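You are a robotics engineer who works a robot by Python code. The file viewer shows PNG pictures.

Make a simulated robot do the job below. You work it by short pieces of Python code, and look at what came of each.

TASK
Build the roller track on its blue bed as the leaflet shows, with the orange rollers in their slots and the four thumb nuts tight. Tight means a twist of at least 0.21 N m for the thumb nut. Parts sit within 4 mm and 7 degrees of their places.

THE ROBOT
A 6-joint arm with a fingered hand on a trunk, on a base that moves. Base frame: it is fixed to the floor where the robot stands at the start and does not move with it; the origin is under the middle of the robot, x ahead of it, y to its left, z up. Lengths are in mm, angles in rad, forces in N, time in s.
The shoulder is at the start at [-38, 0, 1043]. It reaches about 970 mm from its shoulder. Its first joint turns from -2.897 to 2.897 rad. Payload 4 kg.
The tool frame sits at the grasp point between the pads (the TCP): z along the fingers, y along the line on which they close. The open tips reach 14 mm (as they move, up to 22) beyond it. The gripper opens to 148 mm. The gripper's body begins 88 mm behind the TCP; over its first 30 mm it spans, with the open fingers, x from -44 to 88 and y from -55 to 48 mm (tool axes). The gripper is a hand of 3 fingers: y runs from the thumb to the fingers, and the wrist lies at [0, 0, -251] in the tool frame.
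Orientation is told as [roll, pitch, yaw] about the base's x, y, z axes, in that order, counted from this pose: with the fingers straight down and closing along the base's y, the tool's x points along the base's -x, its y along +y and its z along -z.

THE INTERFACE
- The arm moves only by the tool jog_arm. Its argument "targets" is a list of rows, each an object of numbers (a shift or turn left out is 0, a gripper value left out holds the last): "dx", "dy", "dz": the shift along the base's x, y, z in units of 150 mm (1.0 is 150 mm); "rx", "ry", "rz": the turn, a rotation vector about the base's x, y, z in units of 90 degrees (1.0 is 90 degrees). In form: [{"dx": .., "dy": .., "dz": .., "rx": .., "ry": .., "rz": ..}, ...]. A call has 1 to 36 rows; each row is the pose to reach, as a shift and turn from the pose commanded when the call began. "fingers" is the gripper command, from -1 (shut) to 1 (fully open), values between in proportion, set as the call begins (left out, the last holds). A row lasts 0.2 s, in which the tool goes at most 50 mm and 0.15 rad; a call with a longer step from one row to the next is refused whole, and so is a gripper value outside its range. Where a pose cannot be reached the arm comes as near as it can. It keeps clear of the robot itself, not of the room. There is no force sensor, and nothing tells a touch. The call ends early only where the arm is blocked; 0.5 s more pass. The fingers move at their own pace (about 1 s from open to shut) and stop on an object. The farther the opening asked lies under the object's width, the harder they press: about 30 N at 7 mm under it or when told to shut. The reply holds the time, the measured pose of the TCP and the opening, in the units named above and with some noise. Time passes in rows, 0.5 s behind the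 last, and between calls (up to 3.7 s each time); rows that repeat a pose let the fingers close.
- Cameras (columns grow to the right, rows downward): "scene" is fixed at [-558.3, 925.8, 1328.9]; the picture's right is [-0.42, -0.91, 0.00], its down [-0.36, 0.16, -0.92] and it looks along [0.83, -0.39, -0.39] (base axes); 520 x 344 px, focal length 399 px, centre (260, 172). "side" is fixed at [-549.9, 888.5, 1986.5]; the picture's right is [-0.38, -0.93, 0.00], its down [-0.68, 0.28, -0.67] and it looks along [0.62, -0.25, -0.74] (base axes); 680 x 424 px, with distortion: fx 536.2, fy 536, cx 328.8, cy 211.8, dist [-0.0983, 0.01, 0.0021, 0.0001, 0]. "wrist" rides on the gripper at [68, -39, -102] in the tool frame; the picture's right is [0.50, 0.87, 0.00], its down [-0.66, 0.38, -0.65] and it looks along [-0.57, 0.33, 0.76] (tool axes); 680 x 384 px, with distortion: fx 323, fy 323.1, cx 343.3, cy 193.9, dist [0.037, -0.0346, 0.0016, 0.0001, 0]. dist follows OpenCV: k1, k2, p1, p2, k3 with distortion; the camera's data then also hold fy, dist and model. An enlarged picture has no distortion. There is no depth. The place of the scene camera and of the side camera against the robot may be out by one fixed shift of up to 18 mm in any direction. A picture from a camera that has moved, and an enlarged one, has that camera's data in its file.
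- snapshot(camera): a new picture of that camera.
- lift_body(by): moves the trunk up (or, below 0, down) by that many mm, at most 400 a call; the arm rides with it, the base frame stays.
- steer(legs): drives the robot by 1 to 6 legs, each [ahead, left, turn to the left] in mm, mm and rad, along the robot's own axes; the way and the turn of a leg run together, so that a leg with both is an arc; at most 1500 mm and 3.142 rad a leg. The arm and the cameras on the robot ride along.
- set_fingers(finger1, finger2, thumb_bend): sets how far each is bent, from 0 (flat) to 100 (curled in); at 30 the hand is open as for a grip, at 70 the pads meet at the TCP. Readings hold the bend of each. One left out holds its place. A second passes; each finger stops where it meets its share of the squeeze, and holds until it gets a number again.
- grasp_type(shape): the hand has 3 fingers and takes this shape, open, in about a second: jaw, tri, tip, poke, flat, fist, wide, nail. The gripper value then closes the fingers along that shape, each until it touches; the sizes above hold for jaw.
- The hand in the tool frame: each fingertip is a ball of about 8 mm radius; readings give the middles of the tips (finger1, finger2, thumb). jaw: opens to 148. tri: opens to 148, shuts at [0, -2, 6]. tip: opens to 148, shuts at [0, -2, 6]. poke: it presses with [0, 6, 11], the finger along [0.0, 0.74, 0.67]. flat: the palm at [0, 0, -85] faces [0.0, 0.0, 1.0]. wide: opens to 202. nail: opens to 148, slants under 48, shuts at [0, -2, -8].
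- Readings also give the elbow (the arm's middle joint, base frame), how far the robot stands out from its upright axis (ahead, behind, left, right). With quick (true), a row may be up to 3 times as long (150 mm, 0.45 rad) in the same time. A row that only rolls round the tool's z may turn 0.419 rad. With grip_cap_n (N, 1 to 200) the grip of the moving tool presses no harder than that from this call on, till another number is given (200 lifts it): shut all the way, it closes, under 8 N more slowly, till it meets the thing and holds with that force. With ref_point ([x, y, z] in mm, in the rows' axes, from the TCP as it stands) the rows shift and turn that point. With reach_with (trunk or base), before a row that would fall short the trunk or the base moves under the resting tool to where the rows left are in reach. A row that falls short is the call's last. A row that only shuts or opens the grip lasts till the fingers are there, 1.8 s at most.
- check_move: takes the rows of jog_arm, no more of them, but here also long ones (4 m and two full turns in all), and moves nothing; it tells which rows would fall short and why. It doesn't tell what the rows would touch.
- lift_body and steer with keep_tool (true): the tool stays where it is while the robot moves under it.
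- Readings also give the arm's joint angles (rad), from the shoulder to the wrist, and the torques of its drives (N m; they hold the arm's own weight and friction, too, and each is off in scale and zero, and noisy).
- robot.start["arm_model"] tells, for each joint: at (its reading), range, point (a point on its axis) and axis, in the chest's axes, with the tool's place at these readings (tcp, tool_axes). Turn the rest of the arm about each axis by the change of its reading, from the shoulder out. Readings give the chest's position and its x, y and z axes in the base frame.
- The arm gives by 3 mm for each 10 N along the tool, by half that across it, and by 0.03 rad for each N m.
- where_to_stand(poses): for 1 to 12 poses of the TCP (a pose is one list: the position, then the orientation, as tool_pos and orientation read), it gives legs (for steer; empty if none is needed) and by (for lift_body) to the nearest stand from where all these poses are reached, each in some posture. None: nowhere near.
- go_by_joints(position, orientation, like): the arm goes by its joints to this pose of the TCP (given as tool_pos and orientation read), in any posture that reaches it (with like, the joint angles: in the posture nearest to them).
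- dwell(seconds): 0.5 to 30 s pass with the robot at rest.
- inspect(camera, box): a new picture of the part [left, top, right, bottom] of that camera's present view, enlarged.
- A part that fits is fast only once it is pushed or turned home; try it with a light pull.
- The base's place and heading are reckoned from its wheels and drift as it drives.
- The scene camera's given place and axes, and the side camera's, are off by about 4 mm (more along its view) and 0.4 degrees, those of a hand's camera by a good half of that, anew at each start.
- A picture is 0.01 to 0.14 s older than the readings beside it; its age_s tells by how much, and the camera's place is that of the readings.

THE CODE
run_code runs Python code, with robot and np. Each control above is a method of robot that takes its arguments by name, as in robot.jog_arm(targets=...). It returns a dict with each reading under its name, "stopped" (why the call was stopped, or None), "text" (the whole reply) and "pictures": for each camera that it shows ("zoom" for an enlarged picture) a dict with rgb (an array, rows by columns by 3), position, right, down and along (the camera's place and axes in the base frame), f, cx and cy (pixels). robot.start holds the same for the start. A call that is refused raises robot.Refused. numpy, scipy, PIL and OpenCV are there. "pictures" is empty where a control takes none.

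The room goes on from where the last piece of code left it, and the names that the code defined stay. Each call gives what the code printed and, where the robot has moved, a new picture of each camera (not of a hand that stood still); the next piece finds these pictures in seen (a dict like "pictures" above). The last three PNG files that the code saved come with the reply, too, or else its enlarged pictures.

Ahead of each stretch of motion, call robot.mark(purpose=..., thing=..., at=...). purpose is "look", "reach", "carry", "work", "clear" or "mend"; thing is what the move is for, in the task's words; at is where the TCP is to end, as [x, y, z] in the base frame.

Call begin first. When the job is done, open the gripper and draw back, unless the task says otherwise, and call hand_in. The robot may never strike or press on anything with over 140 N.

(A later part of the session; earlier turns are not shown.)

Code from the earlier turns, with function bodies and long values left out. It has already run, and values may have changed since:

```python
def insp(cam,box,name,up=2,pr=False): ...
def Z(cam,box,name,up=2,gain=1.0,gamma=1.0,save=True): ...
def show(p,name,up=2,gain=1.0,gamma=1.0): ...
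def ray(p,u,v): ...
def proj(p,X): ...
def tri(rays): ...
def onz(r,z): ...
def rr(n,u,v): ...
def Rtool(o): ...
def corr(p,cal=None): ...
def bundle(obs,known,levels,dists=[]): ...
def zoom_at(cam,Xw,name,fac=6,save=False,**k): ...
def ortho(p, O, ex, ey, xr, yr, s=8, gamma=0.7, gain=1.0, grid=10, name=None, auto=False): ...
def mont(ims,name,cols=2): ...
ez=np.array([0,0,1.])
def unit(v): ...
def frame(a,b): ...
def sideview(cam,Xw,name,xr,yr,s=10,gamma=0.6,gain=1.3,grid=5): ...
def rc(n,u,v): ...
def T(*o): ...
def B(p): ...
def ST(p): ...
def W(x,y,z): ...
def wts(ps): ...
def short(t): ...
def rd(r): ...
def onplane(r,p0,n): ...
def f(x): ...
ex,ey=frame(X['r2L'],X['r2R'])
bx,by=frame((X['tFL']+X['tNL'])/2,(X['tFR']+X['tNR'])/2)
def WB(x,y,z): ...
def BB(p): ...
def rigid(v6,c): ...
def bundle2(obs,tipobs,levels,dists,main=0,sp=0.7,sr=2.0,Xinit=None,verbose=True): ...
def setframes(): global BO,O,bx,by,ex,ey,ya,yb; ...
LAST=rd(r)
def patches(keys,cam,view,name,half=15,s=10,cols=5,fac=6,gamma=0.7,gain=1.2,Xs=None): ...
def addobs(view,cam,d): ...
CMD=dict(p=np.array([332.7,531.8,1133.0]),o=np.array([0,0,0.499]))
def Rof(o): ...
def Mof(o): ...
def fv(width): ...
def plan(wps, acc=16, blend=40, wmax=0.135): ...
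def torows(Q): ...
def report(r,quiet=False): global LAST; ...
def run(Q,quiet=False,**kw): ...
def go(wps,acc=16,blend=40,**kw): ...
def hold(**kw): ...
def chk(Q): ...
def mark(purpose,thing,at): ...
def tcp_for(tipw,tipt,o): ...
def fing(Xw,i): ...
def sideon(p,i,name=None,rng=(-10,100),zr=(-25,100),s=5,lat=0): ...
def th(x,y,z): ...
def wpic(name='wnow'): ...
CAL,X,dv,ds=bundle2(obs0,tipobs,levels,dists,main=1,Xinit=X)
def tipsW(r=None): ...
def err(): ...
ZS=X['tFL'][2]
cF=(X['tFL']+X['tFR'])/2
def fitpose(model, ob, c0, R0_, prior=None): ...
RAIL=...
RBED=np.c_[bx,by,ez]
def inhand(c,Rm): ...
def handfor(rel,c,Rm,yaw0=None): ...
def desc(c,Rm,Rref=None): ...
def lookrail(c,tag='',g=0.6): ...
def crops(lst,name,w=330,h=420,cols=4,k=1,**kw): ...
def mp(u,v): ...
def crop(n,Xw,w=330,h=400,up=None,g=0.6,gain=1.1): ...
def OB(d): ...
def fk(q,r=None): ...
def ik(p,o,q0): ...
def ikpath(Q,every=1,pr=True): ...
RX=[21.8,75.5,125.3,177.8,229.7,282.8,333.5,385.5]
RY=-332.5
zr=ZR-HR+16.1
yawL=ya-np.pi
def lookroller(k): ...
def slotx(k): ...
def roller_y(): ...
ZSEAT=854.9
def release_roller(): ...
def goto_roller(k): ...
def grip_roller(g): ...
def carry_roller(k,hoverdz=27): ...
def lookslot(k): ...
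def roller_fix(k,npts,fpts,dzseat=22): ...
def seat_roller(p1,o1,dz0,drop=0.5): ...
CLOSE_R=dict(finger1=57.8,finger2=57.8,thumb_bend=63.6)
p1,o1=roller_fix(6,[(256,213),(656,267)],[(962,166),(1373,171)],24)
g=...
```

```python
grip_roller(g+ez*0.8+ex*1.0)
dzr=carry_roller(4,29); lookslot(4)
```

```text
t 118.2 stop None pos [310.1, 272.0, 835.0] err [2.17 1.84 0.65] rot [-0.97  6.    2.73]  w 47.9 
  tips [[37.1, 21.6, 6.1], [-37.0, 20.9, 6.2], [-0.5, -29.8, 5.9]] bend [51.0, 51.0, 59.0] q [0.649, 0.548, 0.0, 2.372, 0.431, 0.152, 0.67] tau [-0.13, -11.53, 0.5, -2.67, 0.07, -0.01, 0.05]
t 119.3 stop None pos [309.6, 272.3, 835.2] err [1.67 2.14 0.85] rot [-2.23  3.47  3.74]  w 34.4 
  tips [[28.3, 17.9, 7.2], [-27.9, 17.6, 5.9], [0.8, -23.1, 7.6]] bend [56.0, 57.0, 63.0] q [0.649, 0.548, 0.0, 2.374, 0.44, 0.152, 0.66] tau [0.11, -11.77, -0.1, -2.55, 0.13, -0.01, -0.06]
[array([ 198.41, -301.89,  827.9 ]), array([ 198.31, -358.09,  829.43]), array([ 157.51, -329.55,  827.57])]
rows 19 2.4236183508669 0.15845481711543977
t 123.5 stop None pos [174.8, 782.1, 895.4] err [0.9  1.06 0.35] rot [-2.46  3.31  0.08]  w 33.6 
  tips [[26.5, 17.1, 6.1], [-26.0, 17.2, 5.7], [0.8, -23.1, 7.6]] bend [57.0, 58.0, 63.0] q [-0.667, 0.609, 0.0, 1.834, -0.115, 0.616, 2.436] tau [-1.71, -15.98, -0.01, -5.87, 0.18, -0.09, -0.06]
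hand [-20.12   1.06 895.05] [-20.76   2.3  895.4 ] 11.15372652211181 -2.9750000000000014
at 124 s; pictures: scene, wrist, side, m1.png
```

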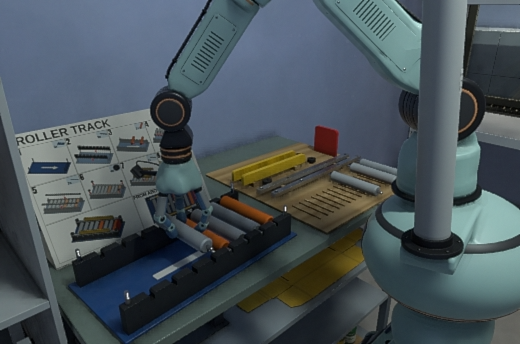

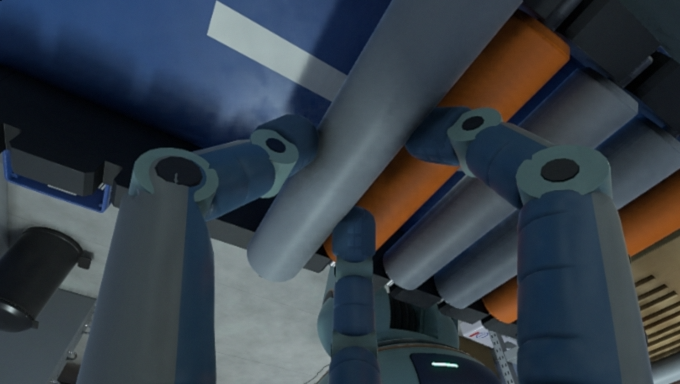

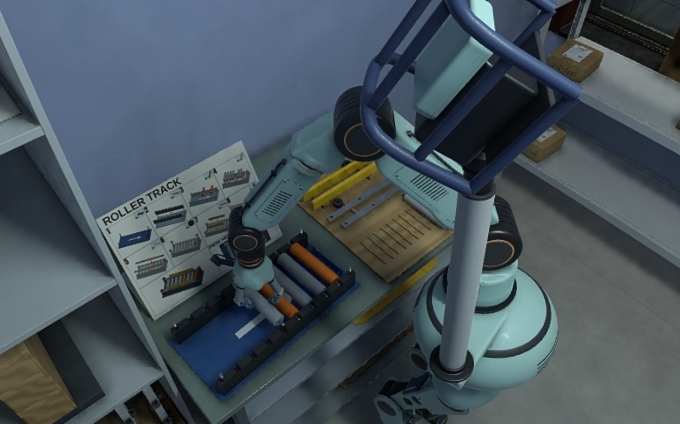

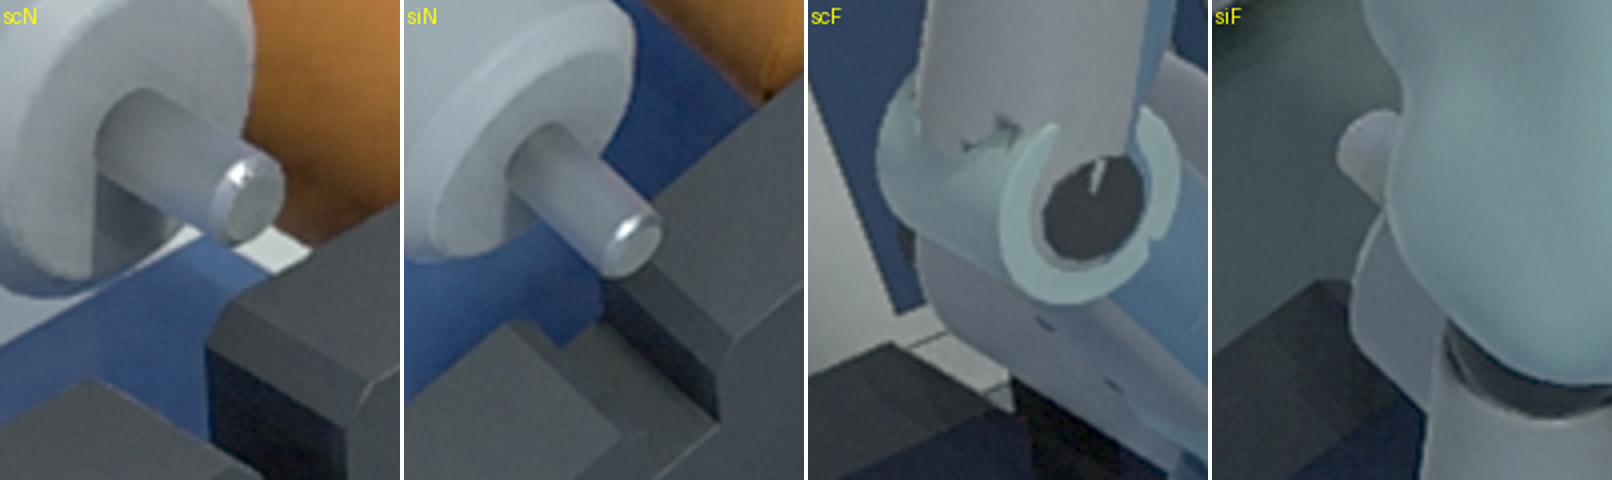

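```python
def fetch_roller(k):
    p0=CMD['p'].copy(); g=W(RX[k]+4.2,RY,zr+4.2+6)
    wp=[(p0+ez*16,None,10,6),(np.r_[p0[:2],925],None,32),(W(-40,-300,933),[0,0,yawL],45),(g+ez*75-ex*8,[0,0,yawL],45),(g+ez*26,[0,0,yawL],18,0),(g,[0,0,yawL],7)]
    Q=plan(wp,blend=45); q=ikpath(Q,pr=False); print('rows',len(Q),q[:,3].max(),q[:,5].min())
    mark('reach','roller',g); run(Q); print([B(t) for t in tipsW()])
    if err()[2]>3.5 or max(abs(t[2]-6) for t in LAST['fingertips'])>2.5: raise RuntimeError('blocked going down')
    report(robot.set_fingers(**CLOSE_R))
p1,o1=roller_fix(4,[(252,206),(637,249)],[(1365,142)],24); print(p1-CMD['p'],np.degrees(o1-CMD['o']))
if seat_roller(p1,o1,24,drop=6):
    release_roller(); fetch_roller(4); dzr=carry_roller(3,29); lookslot(3)
```

```text
pins [-22.8  -93.52 881.21] [0.02, 0.02] [-22.86  95.48 883.74] None slot -23.2
bed xyz [-22.83   1.47 882.48]  roll,pitch,yaw deg [0.77 0.   0.02]
[-1.77 -0.44 -3.57] [-0.29  0.71 -0.02]
t 124.7 stop None pos [172.5, 781.3, 872.4] err [ 0.37  0.7  -1.08] rot [-0.62  1.5  -2.64]  w 33.2 
  tips [[26.8, 16.8, 5.4], [-26.0, 17.2, 5.7], [0.8, -23.1, 7.6]] bend [57.0, 58.0, 63.0] q [-0.663, 0.656, 0.0, 1.831, -0.105, 0.583, 2.428] tau [-1.46, -15.58, 0.01, -6.06, 0.11, -0.05, 0.0]
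dz err -1.4265460109459127
rows 22 2.441527728890676 0.20150980604921126
t 130.9 stop None pos [324.7, 221.9, 834.8] err [0.29 0.85 0.55] rot [1.56 4.75 6.73]  w 47.5 
  tips [[37.4, 22.2, 5.8], [-36.8, 21.5, 6.6], [-0.1, -28.8, 5.5]] bend [51.0, 51.0, 59.0] q [0.777, 0.579, 0.0, 2.292, 0.38, 0.209, 0.593] tau [1.07, -12.59, 0.18, -3.32, 0.11, -0.13, -0.05]
[array([ 255.12, -294.43,  828.78]), array([ 254.92, -368.64,  828.28]), array([ 204.37, -332.27,  829.39])]
t 132.0 stop None pos [324.3, 221.4, 834.5] err [-0.11  0.35  0.25] rot [1.56 4.75 4.73]  w 33.9 
  tips [[27.3, 16.8, 6.0], [-27.0, 18.6, 5.8], [-0.2, -23.4, 6.6]] bend [57.0, 57.0, 61.0] q [0.778, 0.581, 0.0, 2.293, 0.38, 0.208, 0.592] tau [0.36, -11.47, -0.17, -3.53, 0.0, 0.06, 0.01]
rows 21 2.413844693555638 0.21824042139547092
t 136.7 stop None pos [156.8, 822.4, 894.4] err [ 2.11 -1.36  0.05] rot [-3.76  3.85 -0.92]  w 33.0 
  tips [[25.8, 18.3, 6.3], [-25.6, 17.0, 4.8], [0.1, -23.9, 6.2]] bend [58.0, 58.0, 61.0] q [-0.73, 0.677, 0.0, 1.705, -0.112, 0.684, 2.492] tau [-1.88, -16.58, 0.37, -6.4, 0.04, -0.15, 0.07]
hand [-66.95  -0.3  894.35] [-64.88   1.13 894.4 ] 10.453726522111765 -3.125
at 137 s; pictures: scene, wrist, side, m1.png
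```

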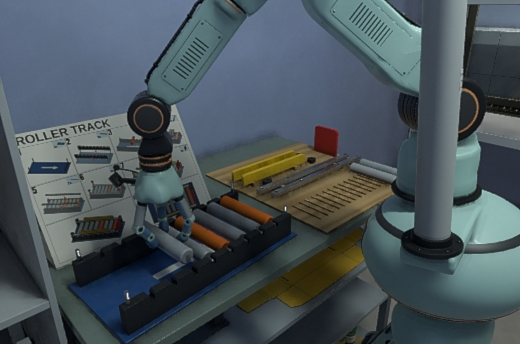

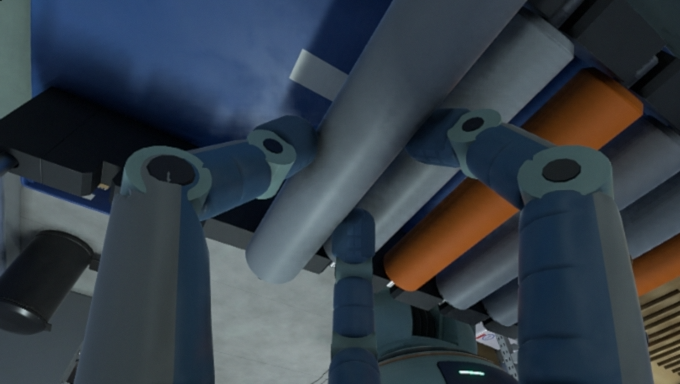

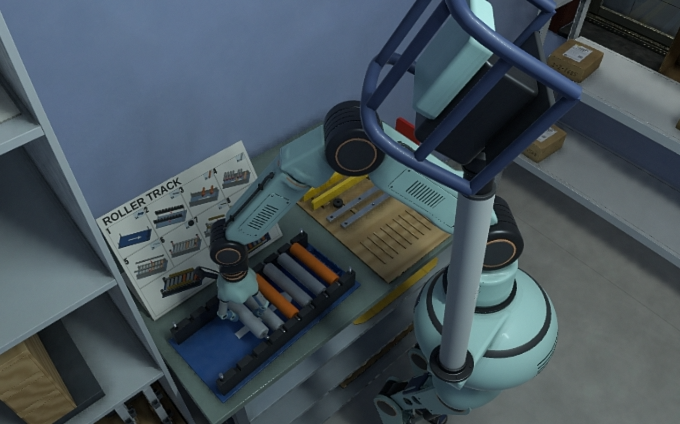

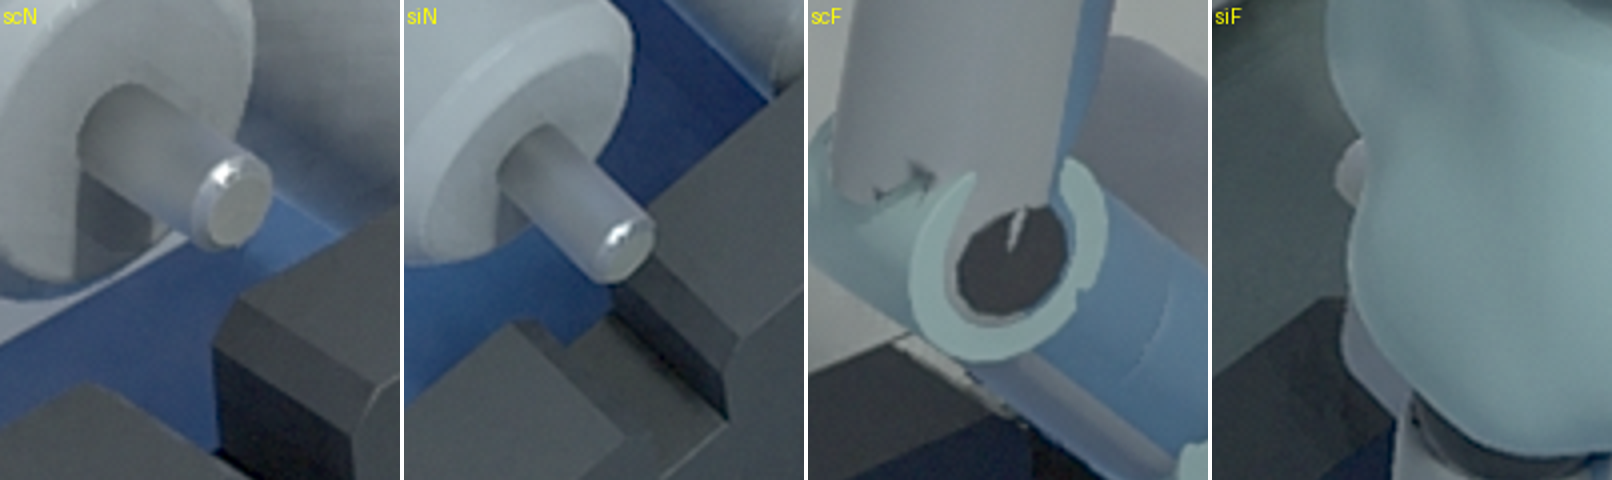

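```python
def roller_in_wrist():
    p=Z('wrist',[170,0,530,290],'wz',save=False); M=Mof(CMD['o'])
    return ortho(p,WB(slotx(KS),0,CMD['p'][2]-dzr-1.5),bx,by,(-35,35),(-105,60),s=5,gamma=0.7,gain=1.1,name='m2')
p1,o1=roller_fix(3,[(239,208),(628,256)],[(1363,166)],24); print(p1-CMD['p'],np.degrees(o1-CMD['o']))
if seat_roller(p1,o1,24,drop=6):
    release_roller(); fetch_roller(6); dzr=carry_roller(2,29); lookslot(2); KS=2; roller_in_wrist()
```

```text
pins [-71.01 -93.63 881.65] [0.05, 0.05] [-70.34  95.37 883.41] None slot -70.2
bed xyz [-70.68   1.36 882.53]  roll,pitch,yaw deg [ 0.53 -0.   -0.2 ]
[-1.38 -1.2  -3.62] [-0.2   0.49  0.2 ]
t 137.9 stop None pos [155.6, 823.8, 872.2] err [ 2.29  1.24 -0.54] rot [1.55 1.39 0.5 ]  w 33.0 
  tips [[25.8, 18.3, 6.3], [-25.6, 17.0, 4.8], [0.1, -23.9, 6.2]] bend [58.0, 58.0, 61.0] q [-0.728, 0.716, 0.0, 1.709, -0.108, 0.642, 2.485] tau [-1.39, -16.35, 0.58, -6.31, 0.08, -0.09, -0.03]
dz err -0.5823411001301793
rows 25 2.4287279867786733 0.3498575382319574
t 144.6 stop None pos [357.5, 123.0, 834.8] err [0.06 0.35 0.55] rot [-3.8   5.06 -3.26]  w 47.2 
  tips [[35.9, 21.7, 5.6], [-38.4, 22.2, 6.8], [-0.6, -27.7, 5.7]] bend [51.0, 51.0, 59.0] q [0.974, 0.668, 0.0, 2.068, 0.255, 0.354, 0.536] tau [0.99, -14.43, 0.32, -4.06, 0.14, -0.08, -0.06]
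[array([ 359.21, -296.54,  829.03]), array([ 359.47, -370.84,  828.27]), array([ 309.7 , -332.88,  829.05])]
t 145.7 stop None pos [357.9, 123.4, 834.3] err [0.46 0.75 0.05] rot [-3.16  3.16 -3.26]  w 34.7 
  tips [[28.4, 18.3, 6.3], [-26.9, 18.5, 6.3], [0.0, -22.5, 8.0]] bend [56.0, 57.0, 64.0] q [0.974, 0.667, 0.0, 2.068, 0.255, 0.356, 0.536] tau [0.55, -13.13, 0.3, -4.31, 0.09, -0.1, 0.0]
rows 24 2.4084047585081843 0.36519436845392006
t 150.9 stop None pos [136.6, 866.4, 893.7] err [-0.13 -1.66 -0.45] rot [-7.62  0.09 -1.92]  w 32.5 
  tips [[25.1, 17.6, 5.3], [-26.1, 17.1, 6.1], [0.0, -22.5, 8.0]] bend [58.0, 58.0, 64.0] q [-0.789, 0.754, 0.0, 1.55, -0.113, 0.768, 2.548] tau [-1.1, -17.38, -0.38, -6.25, 0.12, -0.13, -0.07]
hand [-114.75    0.1   894.15] [-113.26   -0.66  893.7 ] 10.25372652211172 -2.5749999999999993
at 151 s; pictures: scene, wrist, side, m1.png, m2.png
```

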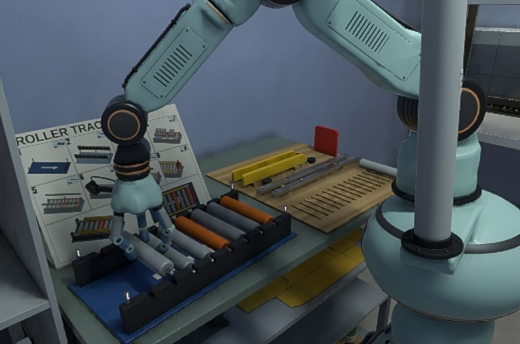

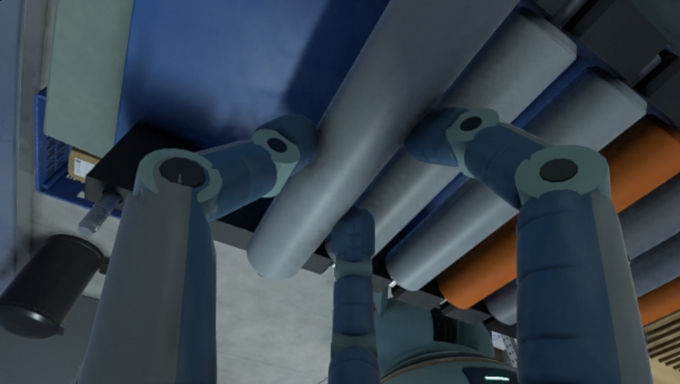

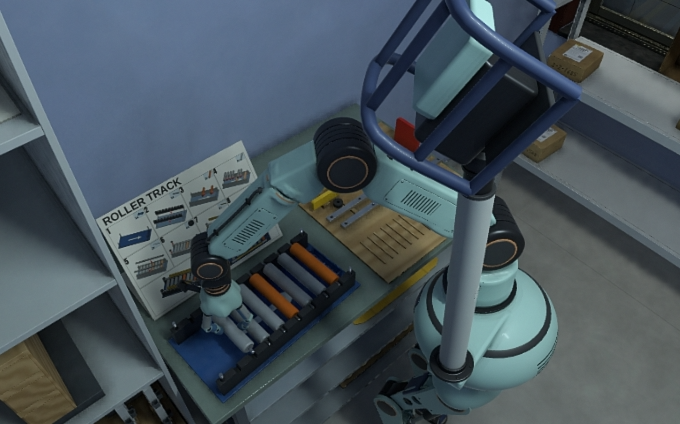

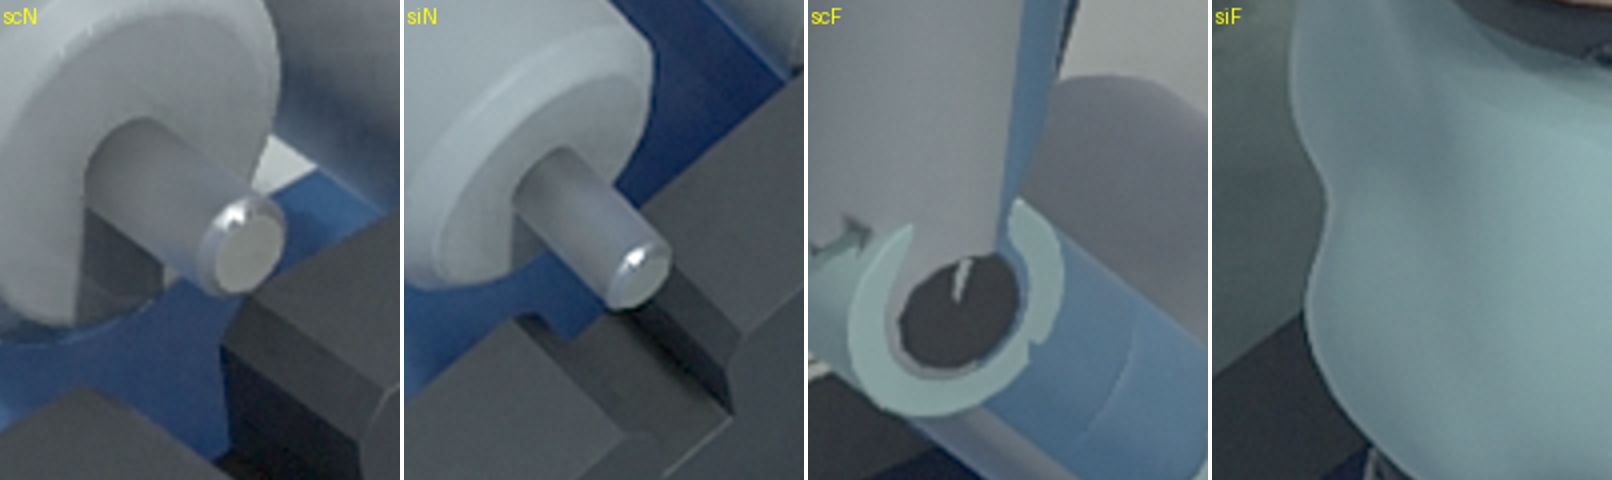

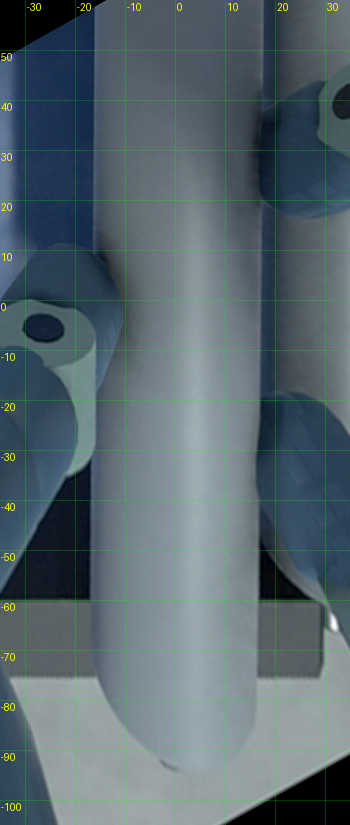

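```python
def roller_fix1(k,npts,dxfar=0):
    n_,e=T(*[mp(*u) for u in npts]); c=n_+by*95+ez*0.7+bx*dxfar/2; print('near pin',BB(n_),e)
    return CMD['p']+WB(slotx(k)+0.4,-0.5,ZSEAT+24)-c,CMD['o'].copy()
p1,o1=roller_fix1(2,[(249,252),(643,280)],1.0); print(p1-CMD['p'])
if seat_roller(p1,o1,24,drop=6):
    release_roller(); fetch_roller(7); dzr=carry_roller(1,29); lookslot(1); KS=1; roller_in_wrist()
```

```text
near pin [-117.93  -95.08  878.35] [0.27, 0.27]
[-0.26 -0.47 -0.15]
t 152.1 stop None pos [137.8, 867.8, 875.8] err [ 1.33  0.2  -0.21] rot [-6.69  0.48 -1.92]  w 32.7 
  tips [[25.1, 17.6, 5.3], [-26.1, 17.1, 6.1], [0.0, -22.5, 8.0]] bend [58.0, 58.0, 64.0] q [-0.787, 0.787, 0.0, 1.548, -0.117, 0.737, 2.55] tau [-1.74, -17.06, 0.31, -6.56, 0.08, -0.1, -0.05]
dz err 0.2460262834712239
rows 28 2.426520721353805 0.37602207868138376
t 159.3 stop None pos [374.7, 72.1, 832.8] err [ 0.71 -1.25 -1.45] rot [-2.85  2.21  0.74]  w 48.0 
  tips [[36.8, 21.4, 6.2], [-37.2, 21.3, 7.0], [0.2, -28.1, 6.0]] bend [51.0, 51.0, 59.0] q [1.052, 0.731, 0.0, 1.929, 0.22, 0.436, 0.496] tau [1.23, -15.11, -0.37, -4.91, 0.18, -0.06, -0.09]
[array([ 412.5 , -295.43,  826.53]), array([ 412.45, -369.43,  825.95]), array([ 363.03, -332.06,  826.74])]
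t 160.6 stop None pos [374.6, 72.1, 832.7] err [ 0.61 -1.25 -1.55] rot [-2.85  2.21  0.74]  w 34.4 
  tips [[28.3, 18.0, 6.1], [-27.3, 17.9, 6.0], [0.4, -24.1, 6.1]] bend [57.0, 57.0, 61.0] q [1.052, 0.731, 0.0, 1.93, 0.222, 0.436, 0.496] tau [1.17, -15.16, 0.07, -5.04, 0.15, -0.01, -0.06]
rows 26 2.4066345005873084 0.4164891024508085
t 166.2 stop None pos [119.1, 910.7, 892.0] err [ 0.27  0.29 -0.55] rot [-1.31  0.54 -1.93]  w 33.3 
  tips [[25.7, 16.7, 4.6], [-26.1, 17.1, 5.4], [0.4, -24.1, 6.1]] bend [58.0, 58.0, 61.0] q [-0.84, 0.841, 0.0, 1.379, -0.11, 0.853, 2.585] tau [-2.15, -18.25, -0.11, -7.1, 0.13, -0.09, -0.03]
hand [-160.72   -0.19  892.55] [-160.89    0.17  892.  ] 8.65372652211181 -3.6000000000000014
at 166 s; pictures: scene, wrist, side, m1.png, m2.png
```

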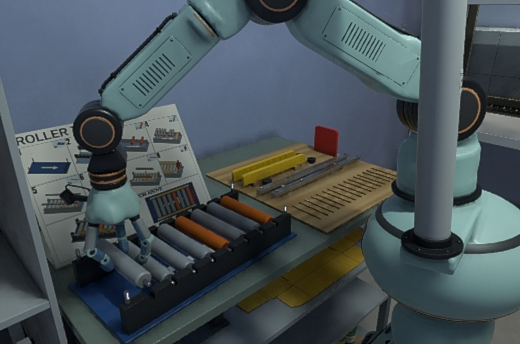

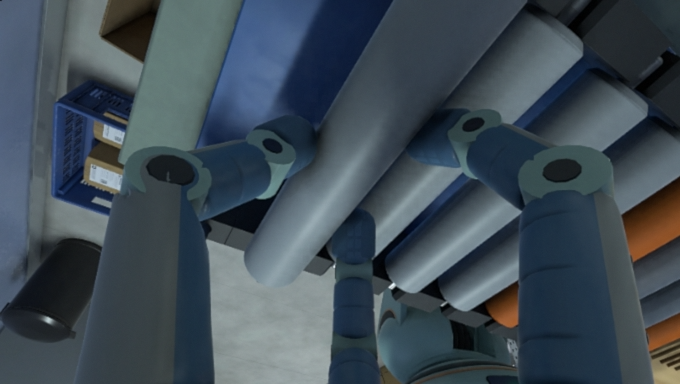

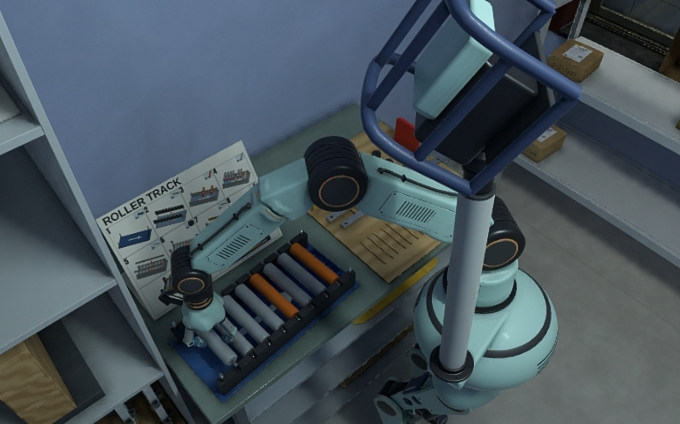

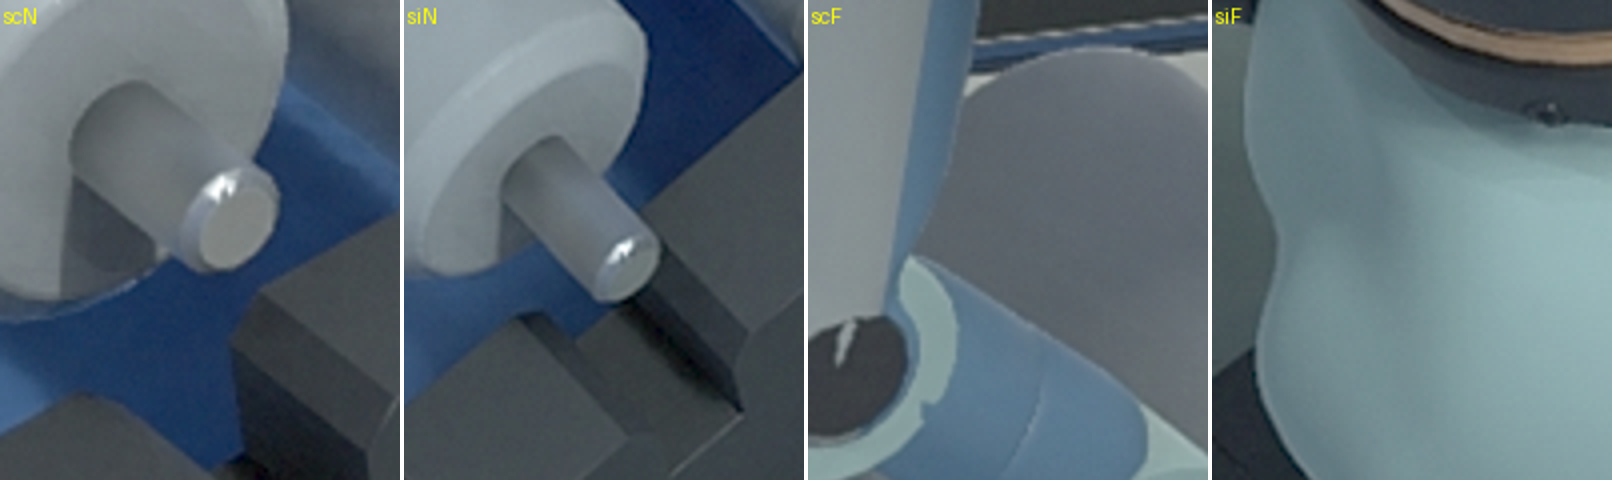

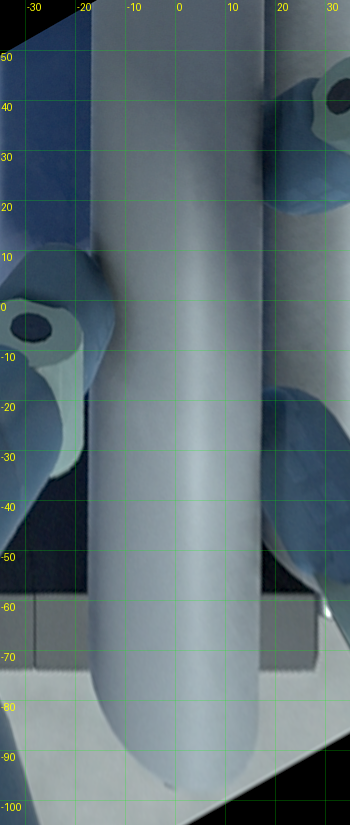

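```python
p1,o1=roller_fix1(1,[(237,226),(632,272)],1.0); print(p1-CMD['p'])
assert seat_roller(p1,o1,24,drop=6)
release_roller()
ZST=X['s2L'][2]
def strip_frame(n):
    a,b=X[n+'L'],X[n+'R']; sx,sy=frame(a,b); return (a+b)/2,sx,sy,np.arctan2(sy[1],sy[0])-np.pi/2
cS,sx,sy,ys=strip_frame('s2')
g=cS-sy*3.5+ez*0.3; hov=g+ez*24; p0=CMD['p'].copy()
Q=plan([(p0+ez*16,None,10,6),(np.r_[p0[:2],925],None,32),(W(-60,-270,935),[0,0,ys-0.35],45),(hov+ez*50-ex*10,[0,0,ys],45),(hov,[0,0,ys],16)],blend=45); print(len(Q))
mark('reach','cap strip',g); run(Q)
print([(np.c_[sx,sy,ez].T@(t-cS)) for t in tipsW()])
p=Z('wrist',[170,0,530,290],'wz',save=False)
ortho(p,cS,sx,sy,(-50,110),(-40,50),s=6,gamma=0.7,name='m2');
zoom_at('side',WB(0,0,860),'t1',fac=2.6,save=True,gamma=0.7);
```

```text
near pin [-165.78  -95.19  881.47] [0.05, 0.05]
[ 0.16 -1.21 -3.27]
t 167.3 stop None pos [119.9, 910.7, 870.3] err [ 0.9   1.5  -0.99] rot [-1.31  0.54 -1.93]  w 33.3 
  tips [[25.7, 16.7, 4.6], [-26.1, 17.1, 5.4], [0.4, -24.1, 6.1]] bend [58.0, 58.0, 61.0] q [-0.834, 0.874, 0.0, 1.381, -0.112, 0.817, 2.585] tau [-1.33, -19.11, 0.66, -7.05, 0.05, -0.08, 0.02]
dz err -0.43431238474693146
22
t 173.3 stop None pos [429.9, 270.6, 851.4] err [ 0.89 -0.7  -0.53] rot [-3.57  4.03  0.64]  w 47.4 
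  tips [[37.3, 20.9, 6.2], [-36.7, 21.7, 6.2], [0.0, -29.2, 5.9]] bend [51.0, 51.0, 58.0] q [0.611, 0.632, 0.0, 1.99, 0.145, 0.436, -0.583] tau [-0.06, -14.41, 0.34, -4.6, 0.02, -0.01, -0.01]
[array([-36.34,  17.95,  17.39]), array([37.66, 18.79, 17.53]), array([  0.99, -32.13,  18.02])]
at 173 s; pictures: scene, wrist, side, m2.png, t1.png
```

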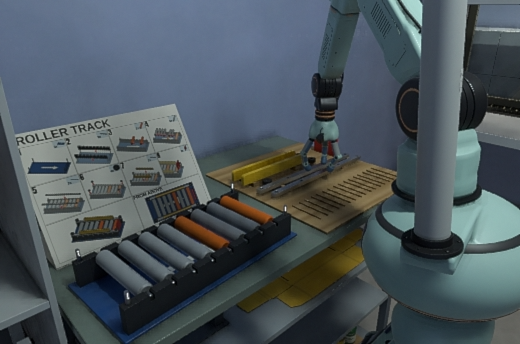

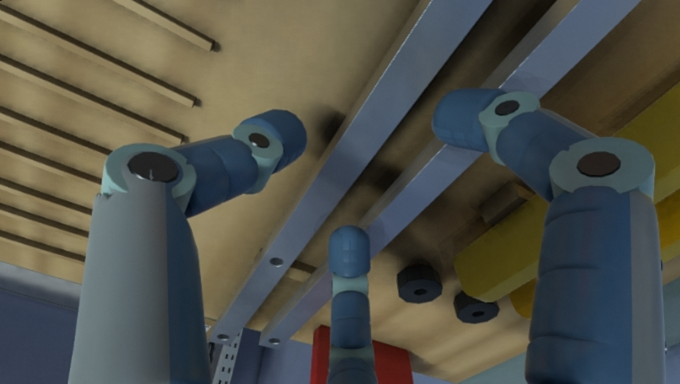

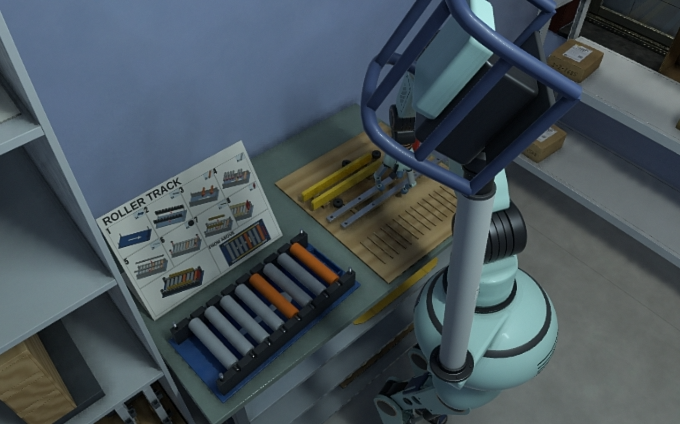

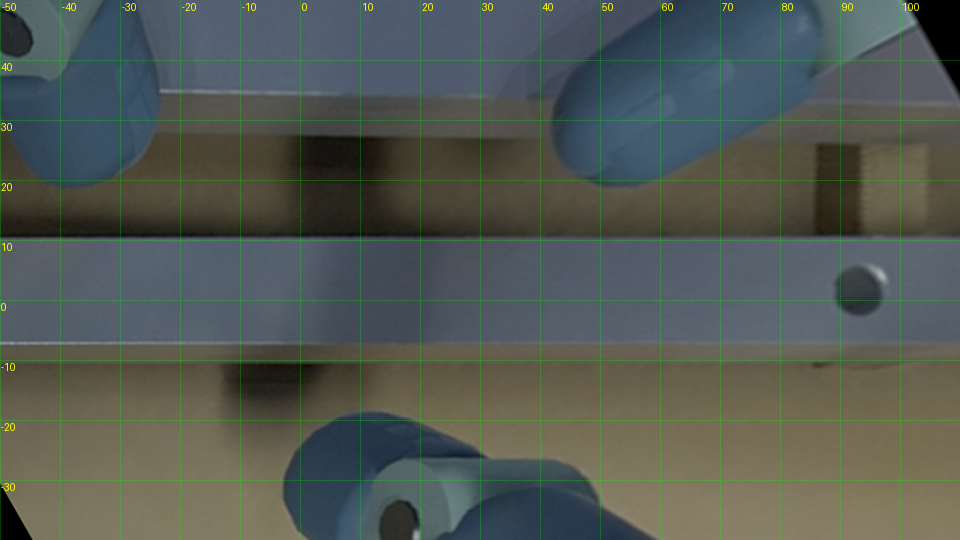

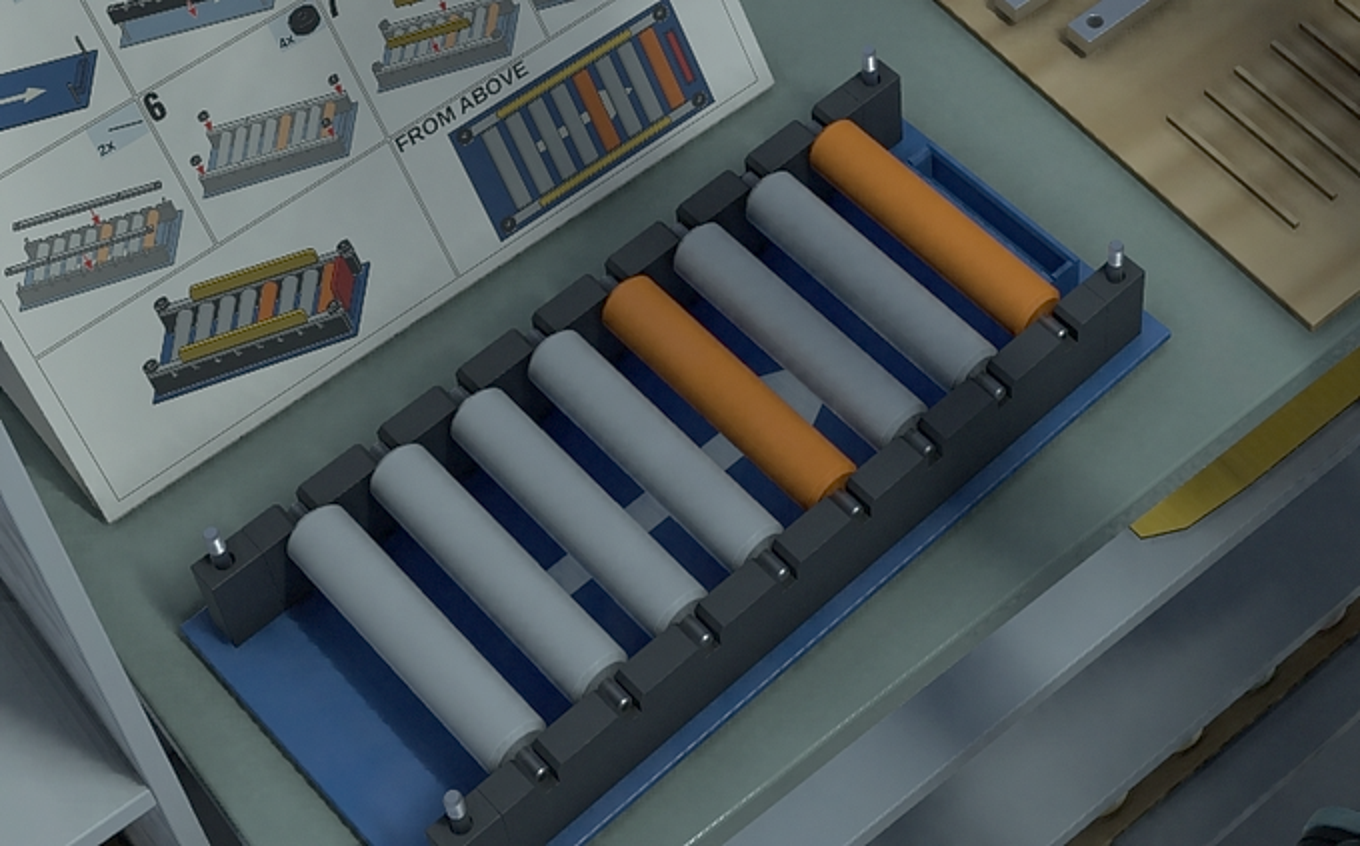

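```python
CLOSE_S=dict(finger1=59,finger2=59,thumb_bend=68.5)
g=g+sy*1.7-sx*0.7
go([(g+ez*16,None,6,2),(g,None,6)])
assert err()[2]<3
report(robot.set_fingers(**CLOSE_S))
HS=12.
def carry_strip(cS,sx,sy,ctar,hz=12):
    t=np.array(LAST['fingertips']); yc=((t[0,1]+t[1,1])/2+t[2,1])/2
    c=CMD['p']+sy*yc; c[2]=ZST; rel=inhand(c,np.c_[sx,sy,ez])
    hov,oh=handfor(rel,ctar+ez*(HS+hz),RBED); p0=CMD['p'].copy()
    mark('carry','cap strip',hov-ez*(hz+25))
    mid=(p0+hov)/2; mid[2]=945; mid+=ey*max(0,-290-B(mid)[1])
    Q=plan([(p0+ez*12,None,7,4),(p0+ez*105,None,25),(mid,(CMD['o']+oh)/2,36),(hov+ez*25+bx*15,oh,36),(hov,oh,12)],acc=10,blend=50); q=ikpath(Q,pr=False); print('rows',len(Q),q[:,3].max(),q[:,5].min())
    run(Q); return ctar+ez*(HS+hz)
def lookstrip(cc):
    lookrail(cc+ez*25)
    crops([(n,cc+bx*sx_-ez*10) for n,sx_ in[('scL',-203),('siL',-203),('scR',203),('siR',203)]],'m1',w=400,h=400)
cc=carry_strip(cS,sx,sy,cF); lookstrip(cc)
```

```text
t 174.6 stop None pos [431.4, 271.7, 827.3] err [ 1.02 -0.84 -0.63] rot [-3.57  4.03  0.64]  w 47.4 
  tips [[37.3, 20.9, 6.2], [-36.7, 21.7, 6.2], [0.0, -29.2, 5.9]] bend [51.0, 51.0, 58.0] q [0.606, 0.689, 0.0, 1.976, 0.159, 0.391, -0.592] tau [0.41, -14.45, 0.12, -4.46, 0.16, -0.08, -0.04]
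t 175.8 stop None pos [431.0, 271.6, 827.3] err [ 0.62 -0.94 -0.63] rot [-3.57  4.03  0.64]  w 21.3 
  tips [[22.4, 14.7, 6.2], [-22.9, 14.9, 4.6], [0.0, -13.8, 7.1]] bend [60.0, 60.0, 68.0] q [0.606, 0.689, 0.0, 1.976, 0.161, 0.393, -0.593] tau [0.52, -15.1, -0.12, -5.15, 0.15, -0.15, -0.05]
rows 23 2.121275288796869 0.40157067005612
t 180.8 stop None pos [262.6, 797.0, 912.2] err [-0.68  0.62 -0.58] rot [ 0.86  5.77 -0.71]  w 21.6 
  tips [[23.0, 15.5, 5.1], [-22.9, 14.9, 4.6], [-0.1, -12.7, 7.3]] bend [60.0, 60.0, 68.0] q [-0.531, 0.672, 0.0, 1.616, -0.077, 0.761, 0.691] tau [-1.05, -17.62, 0.16, -7.13, 0.17, -0.12, -0.08]
at 181 s; pictures: scene, wrist, side, m1.png
```

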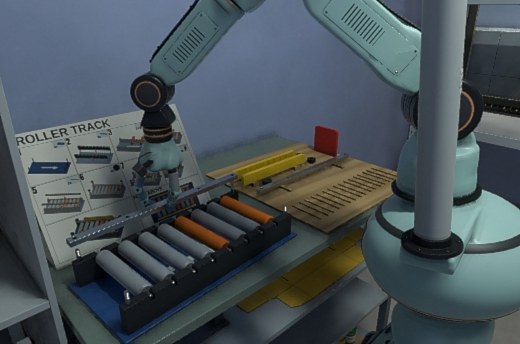

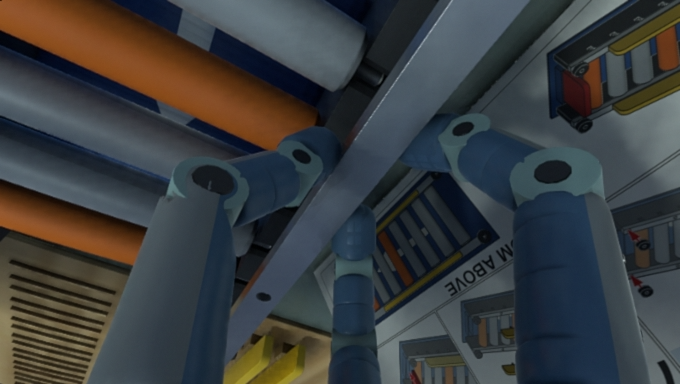

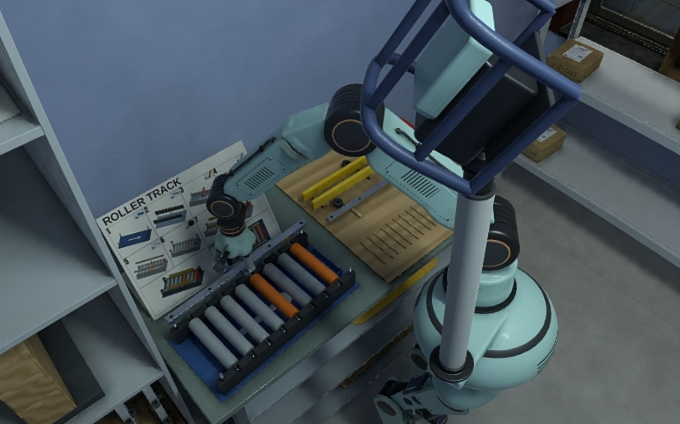

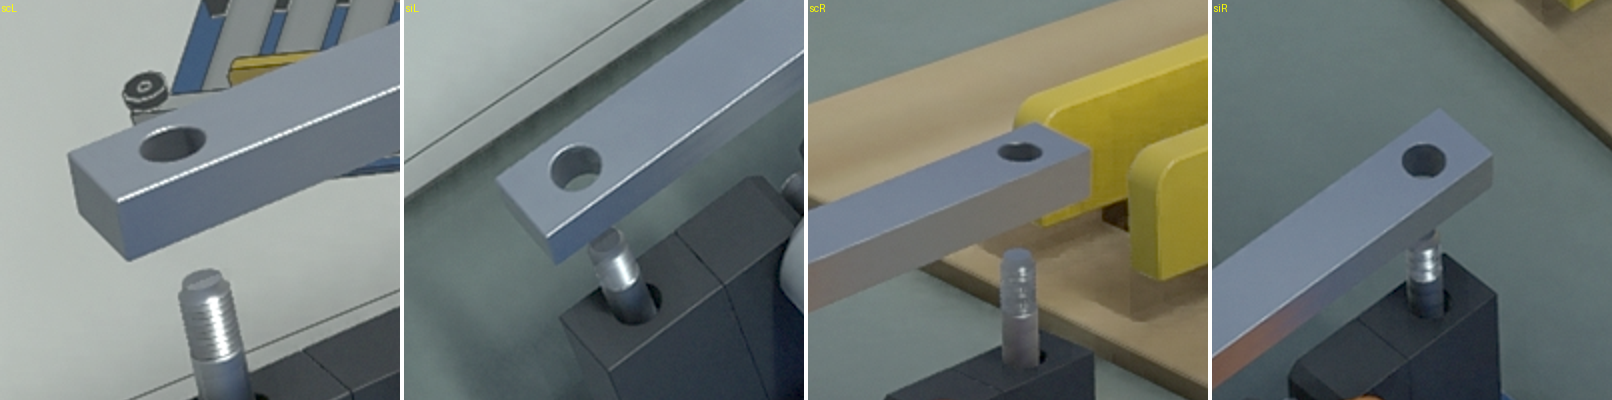

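```python
STRIP={k:(v[0],v[1],v[2] if v[2]>-5 else -HS+0.2) for k,v in RAIL.items()}
ob=OB({'hL':[(173,143),(575,168)],'hR':[(1020,151),(1423,160)],'tnL':[(118,202),(545,237)],'bnL':[(128,260),(556,263)],'tfL':[(69,154),(497,179)],'bfL':[(79,209)],'tnR':[(1090,148),(1492,155)],'bnR':[(1091,191),(1493,181)]})
c,Rm=fitpose(STRIP,ob,cc,RBED); print(desc(c,Rm))
for k,s in[('tFL',-205),('tFR',205)]: print(k,BB(X[k]),'hole bottom',BB(c+Rm@np.array([s,0,-HS])))
print(BB(T(mp(118,202),mp(545,237))[0]),BB(T(mp(128,260),mp(556,263))[0]))
```

```text
fit res [-0.27  0.11 -0.11 -0.03  0.24 -0.71  0.47 -0.04 -0.04 -0.11  0.26 -0.14  0.16  0.14  0.1   0.02  0.11 -0.29 -0.14 -0.26  0.34  0.37 -0.05 -0.41  0.07 -0.15
 -0.65  0.46 -0.5   1.04]
bed xyz [  0.06  89.73 914.06]  roll,pitch,yaw deg [ 5.06 -0.23 -0.59]
tFL [-205.12   89.98  888.4 ] hole bottom [-204.87   92.95  901.39]
tFR [205.07  89.99 888.44] hole bottom [205.1   88.63 902.83]
[-217.42   83.58  912.08] [-217.38   84.42  901.05]
at 181 s; pictures: none, as the robot has not moved
```

```python
HS=11.3; STRIP={k:(v[0],v[1],v[2] if v[2]>-5 else -HS+0.2) for k,v in RAIL.items()}
rel=inhand(c,Rm); cc=cF+ez*(HS+3.5)
p1,o1=handfor(rel,cc,RBED); print(p1-CMD['p'],np.degrees(o1-CMD['o']))
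go([(p1,o1,6)]); lookstrip(cc)
```

```text
[  0.1    0.14 -10.81] [-1.75  4.75  0.59]
t 182.2 stop None pos [265.0, 798.0, 900.4] err [ 1.63  1.48 -1.56] rot [-2.81  2.92 -1.89]  w 21.6 
  tips [[23.0, 15.5, 5.1], [-22.9, 14.9, 4.6], [-0.1, -12.7, 7.3]] bend [60.0, 60.0, 68.0] q [-0.506, 0.73, 0.0, 1.534, 0.0, 0.855, 0.604] tau [-1.48, -17.7, 0.24, -7.48, 0.21, 0.04, -0.07]
at 182 s; pictures: scene, wrist, side, m1.png
```

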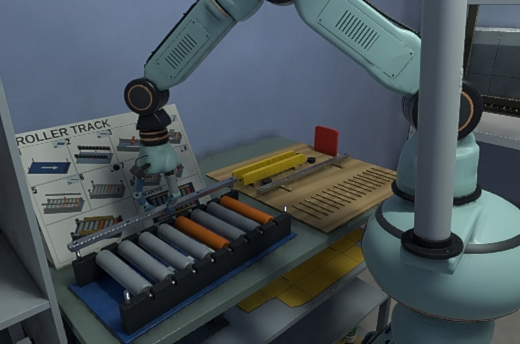

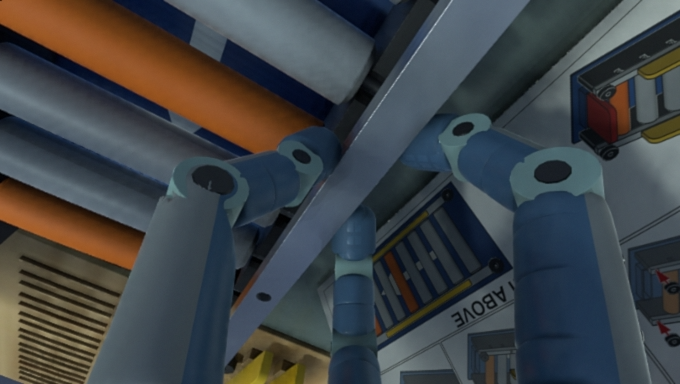

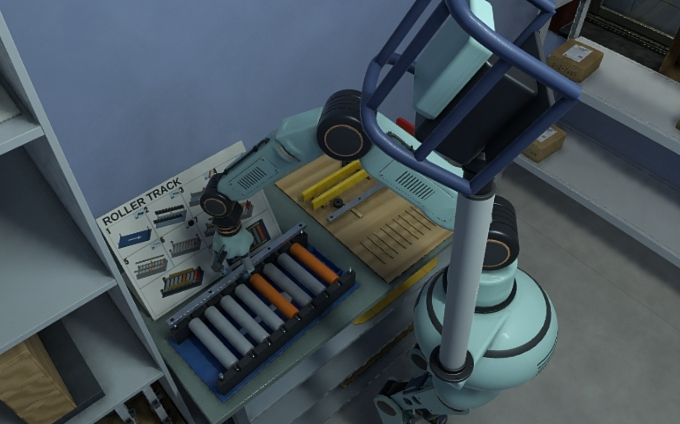

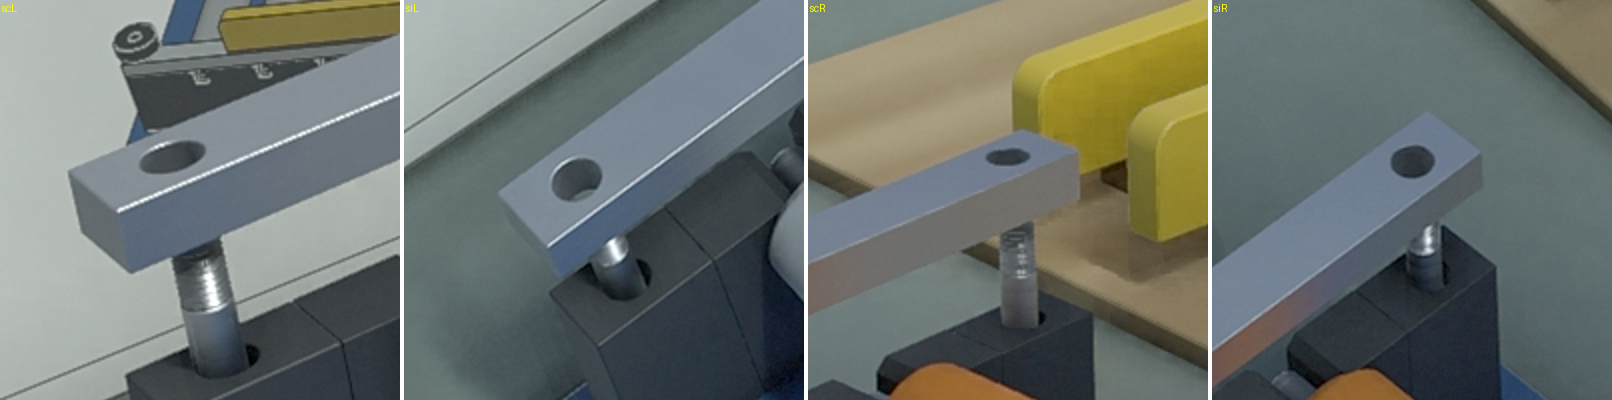

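```python
ob=OB({'hL':[(172,156),(576,178)],'hR':[(1007,156),(1412,161)],'tnL':[(118,212),(547,248)],'bnL':[(131,272),(558,277)],'tfL':[(69,172),(499,192)],'bfL':[(81,231)],'tnR':[(1078,150),(1481,154)],'bnR':[(1079,196),(1482,185)]})
c,Rm=fitpose(STRIP,ob,cc,RBED); print(desc(c,Rm))
for k,s in[('tFL',-205),('tFR',205)]: print(k,BB(X[k]),'hole bottom',BB(c+Rm@np.array([s,0,-HS])))
ZRT=863.6
def lower_strip(c,Rm,ctar,drop):
    rel=inhand(c,Rm); p1,o1=handfor(rel,ctar+ez*(HS+1.2),RBED); print(p1-CMD['p'],np.degrees(o1-CMD['o']))
    pe=p1-ez*(1.2+ZS-ZRT-drop); mark('carry','cap strip',pe)
    go([(p1,o1,2,0.5),(p1-ez*7,o1,3,0),(pe,o1,5)],acc=5)
    cc=ctar+ez*(HS+ZRT+drop-ZS); lookstrip(cc+ez*8); return cc
cc=lower_strip(c,Rm,cF,1.5)
```

```text
fit res [-0.2   0.37 -0.21  0.44  0.3  -0.17  0.25  0.28 -0.06  0.09  0.02 -0.27 -0.03 -0.18  0.27 -0.43  0.19 -0.03 -0.15  0.15  0.39 -0.25 -0.27  0.   -0.26  0.02
 -0.15 -0.16 -0.11  0.18]
bed xyz [ -1.09  90.49 902.94]  roll,pitch,yaw deg [-0.33 -0.09 -0.01]
tFL [-205.12   89.98  888.4 ] hole bottom [-206.07   90.44  891.31]
tFR [205.07  89.99 888.44] hole bottom [203.93  90.41 891.98]
[-0.05 -1.17 -2.02] [ 0.21 -0.27  0.01]
t 184.4 stop None pos [264.8, 796.7, 875.4] err [ 1.48  1.36 -0.04] rot [ 0.28  1.82 -1.02]  w 23.0 
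  tips [[25.5, 15.3, 7.9], [-25.7, 13.1, 8.1], [-0.1, -12.7, 7.3]] bend [58.0, 58.0, 68.0] q [-0.503, 0.768, 0.0, 1.55, 0.0, 0.792, 0.6] tau [-2.28, -16.5, 0.41, -6.2, 0.17, 0.34, 0.04]
at 184 s; pictures: scene, wrist, side, m1.png
```

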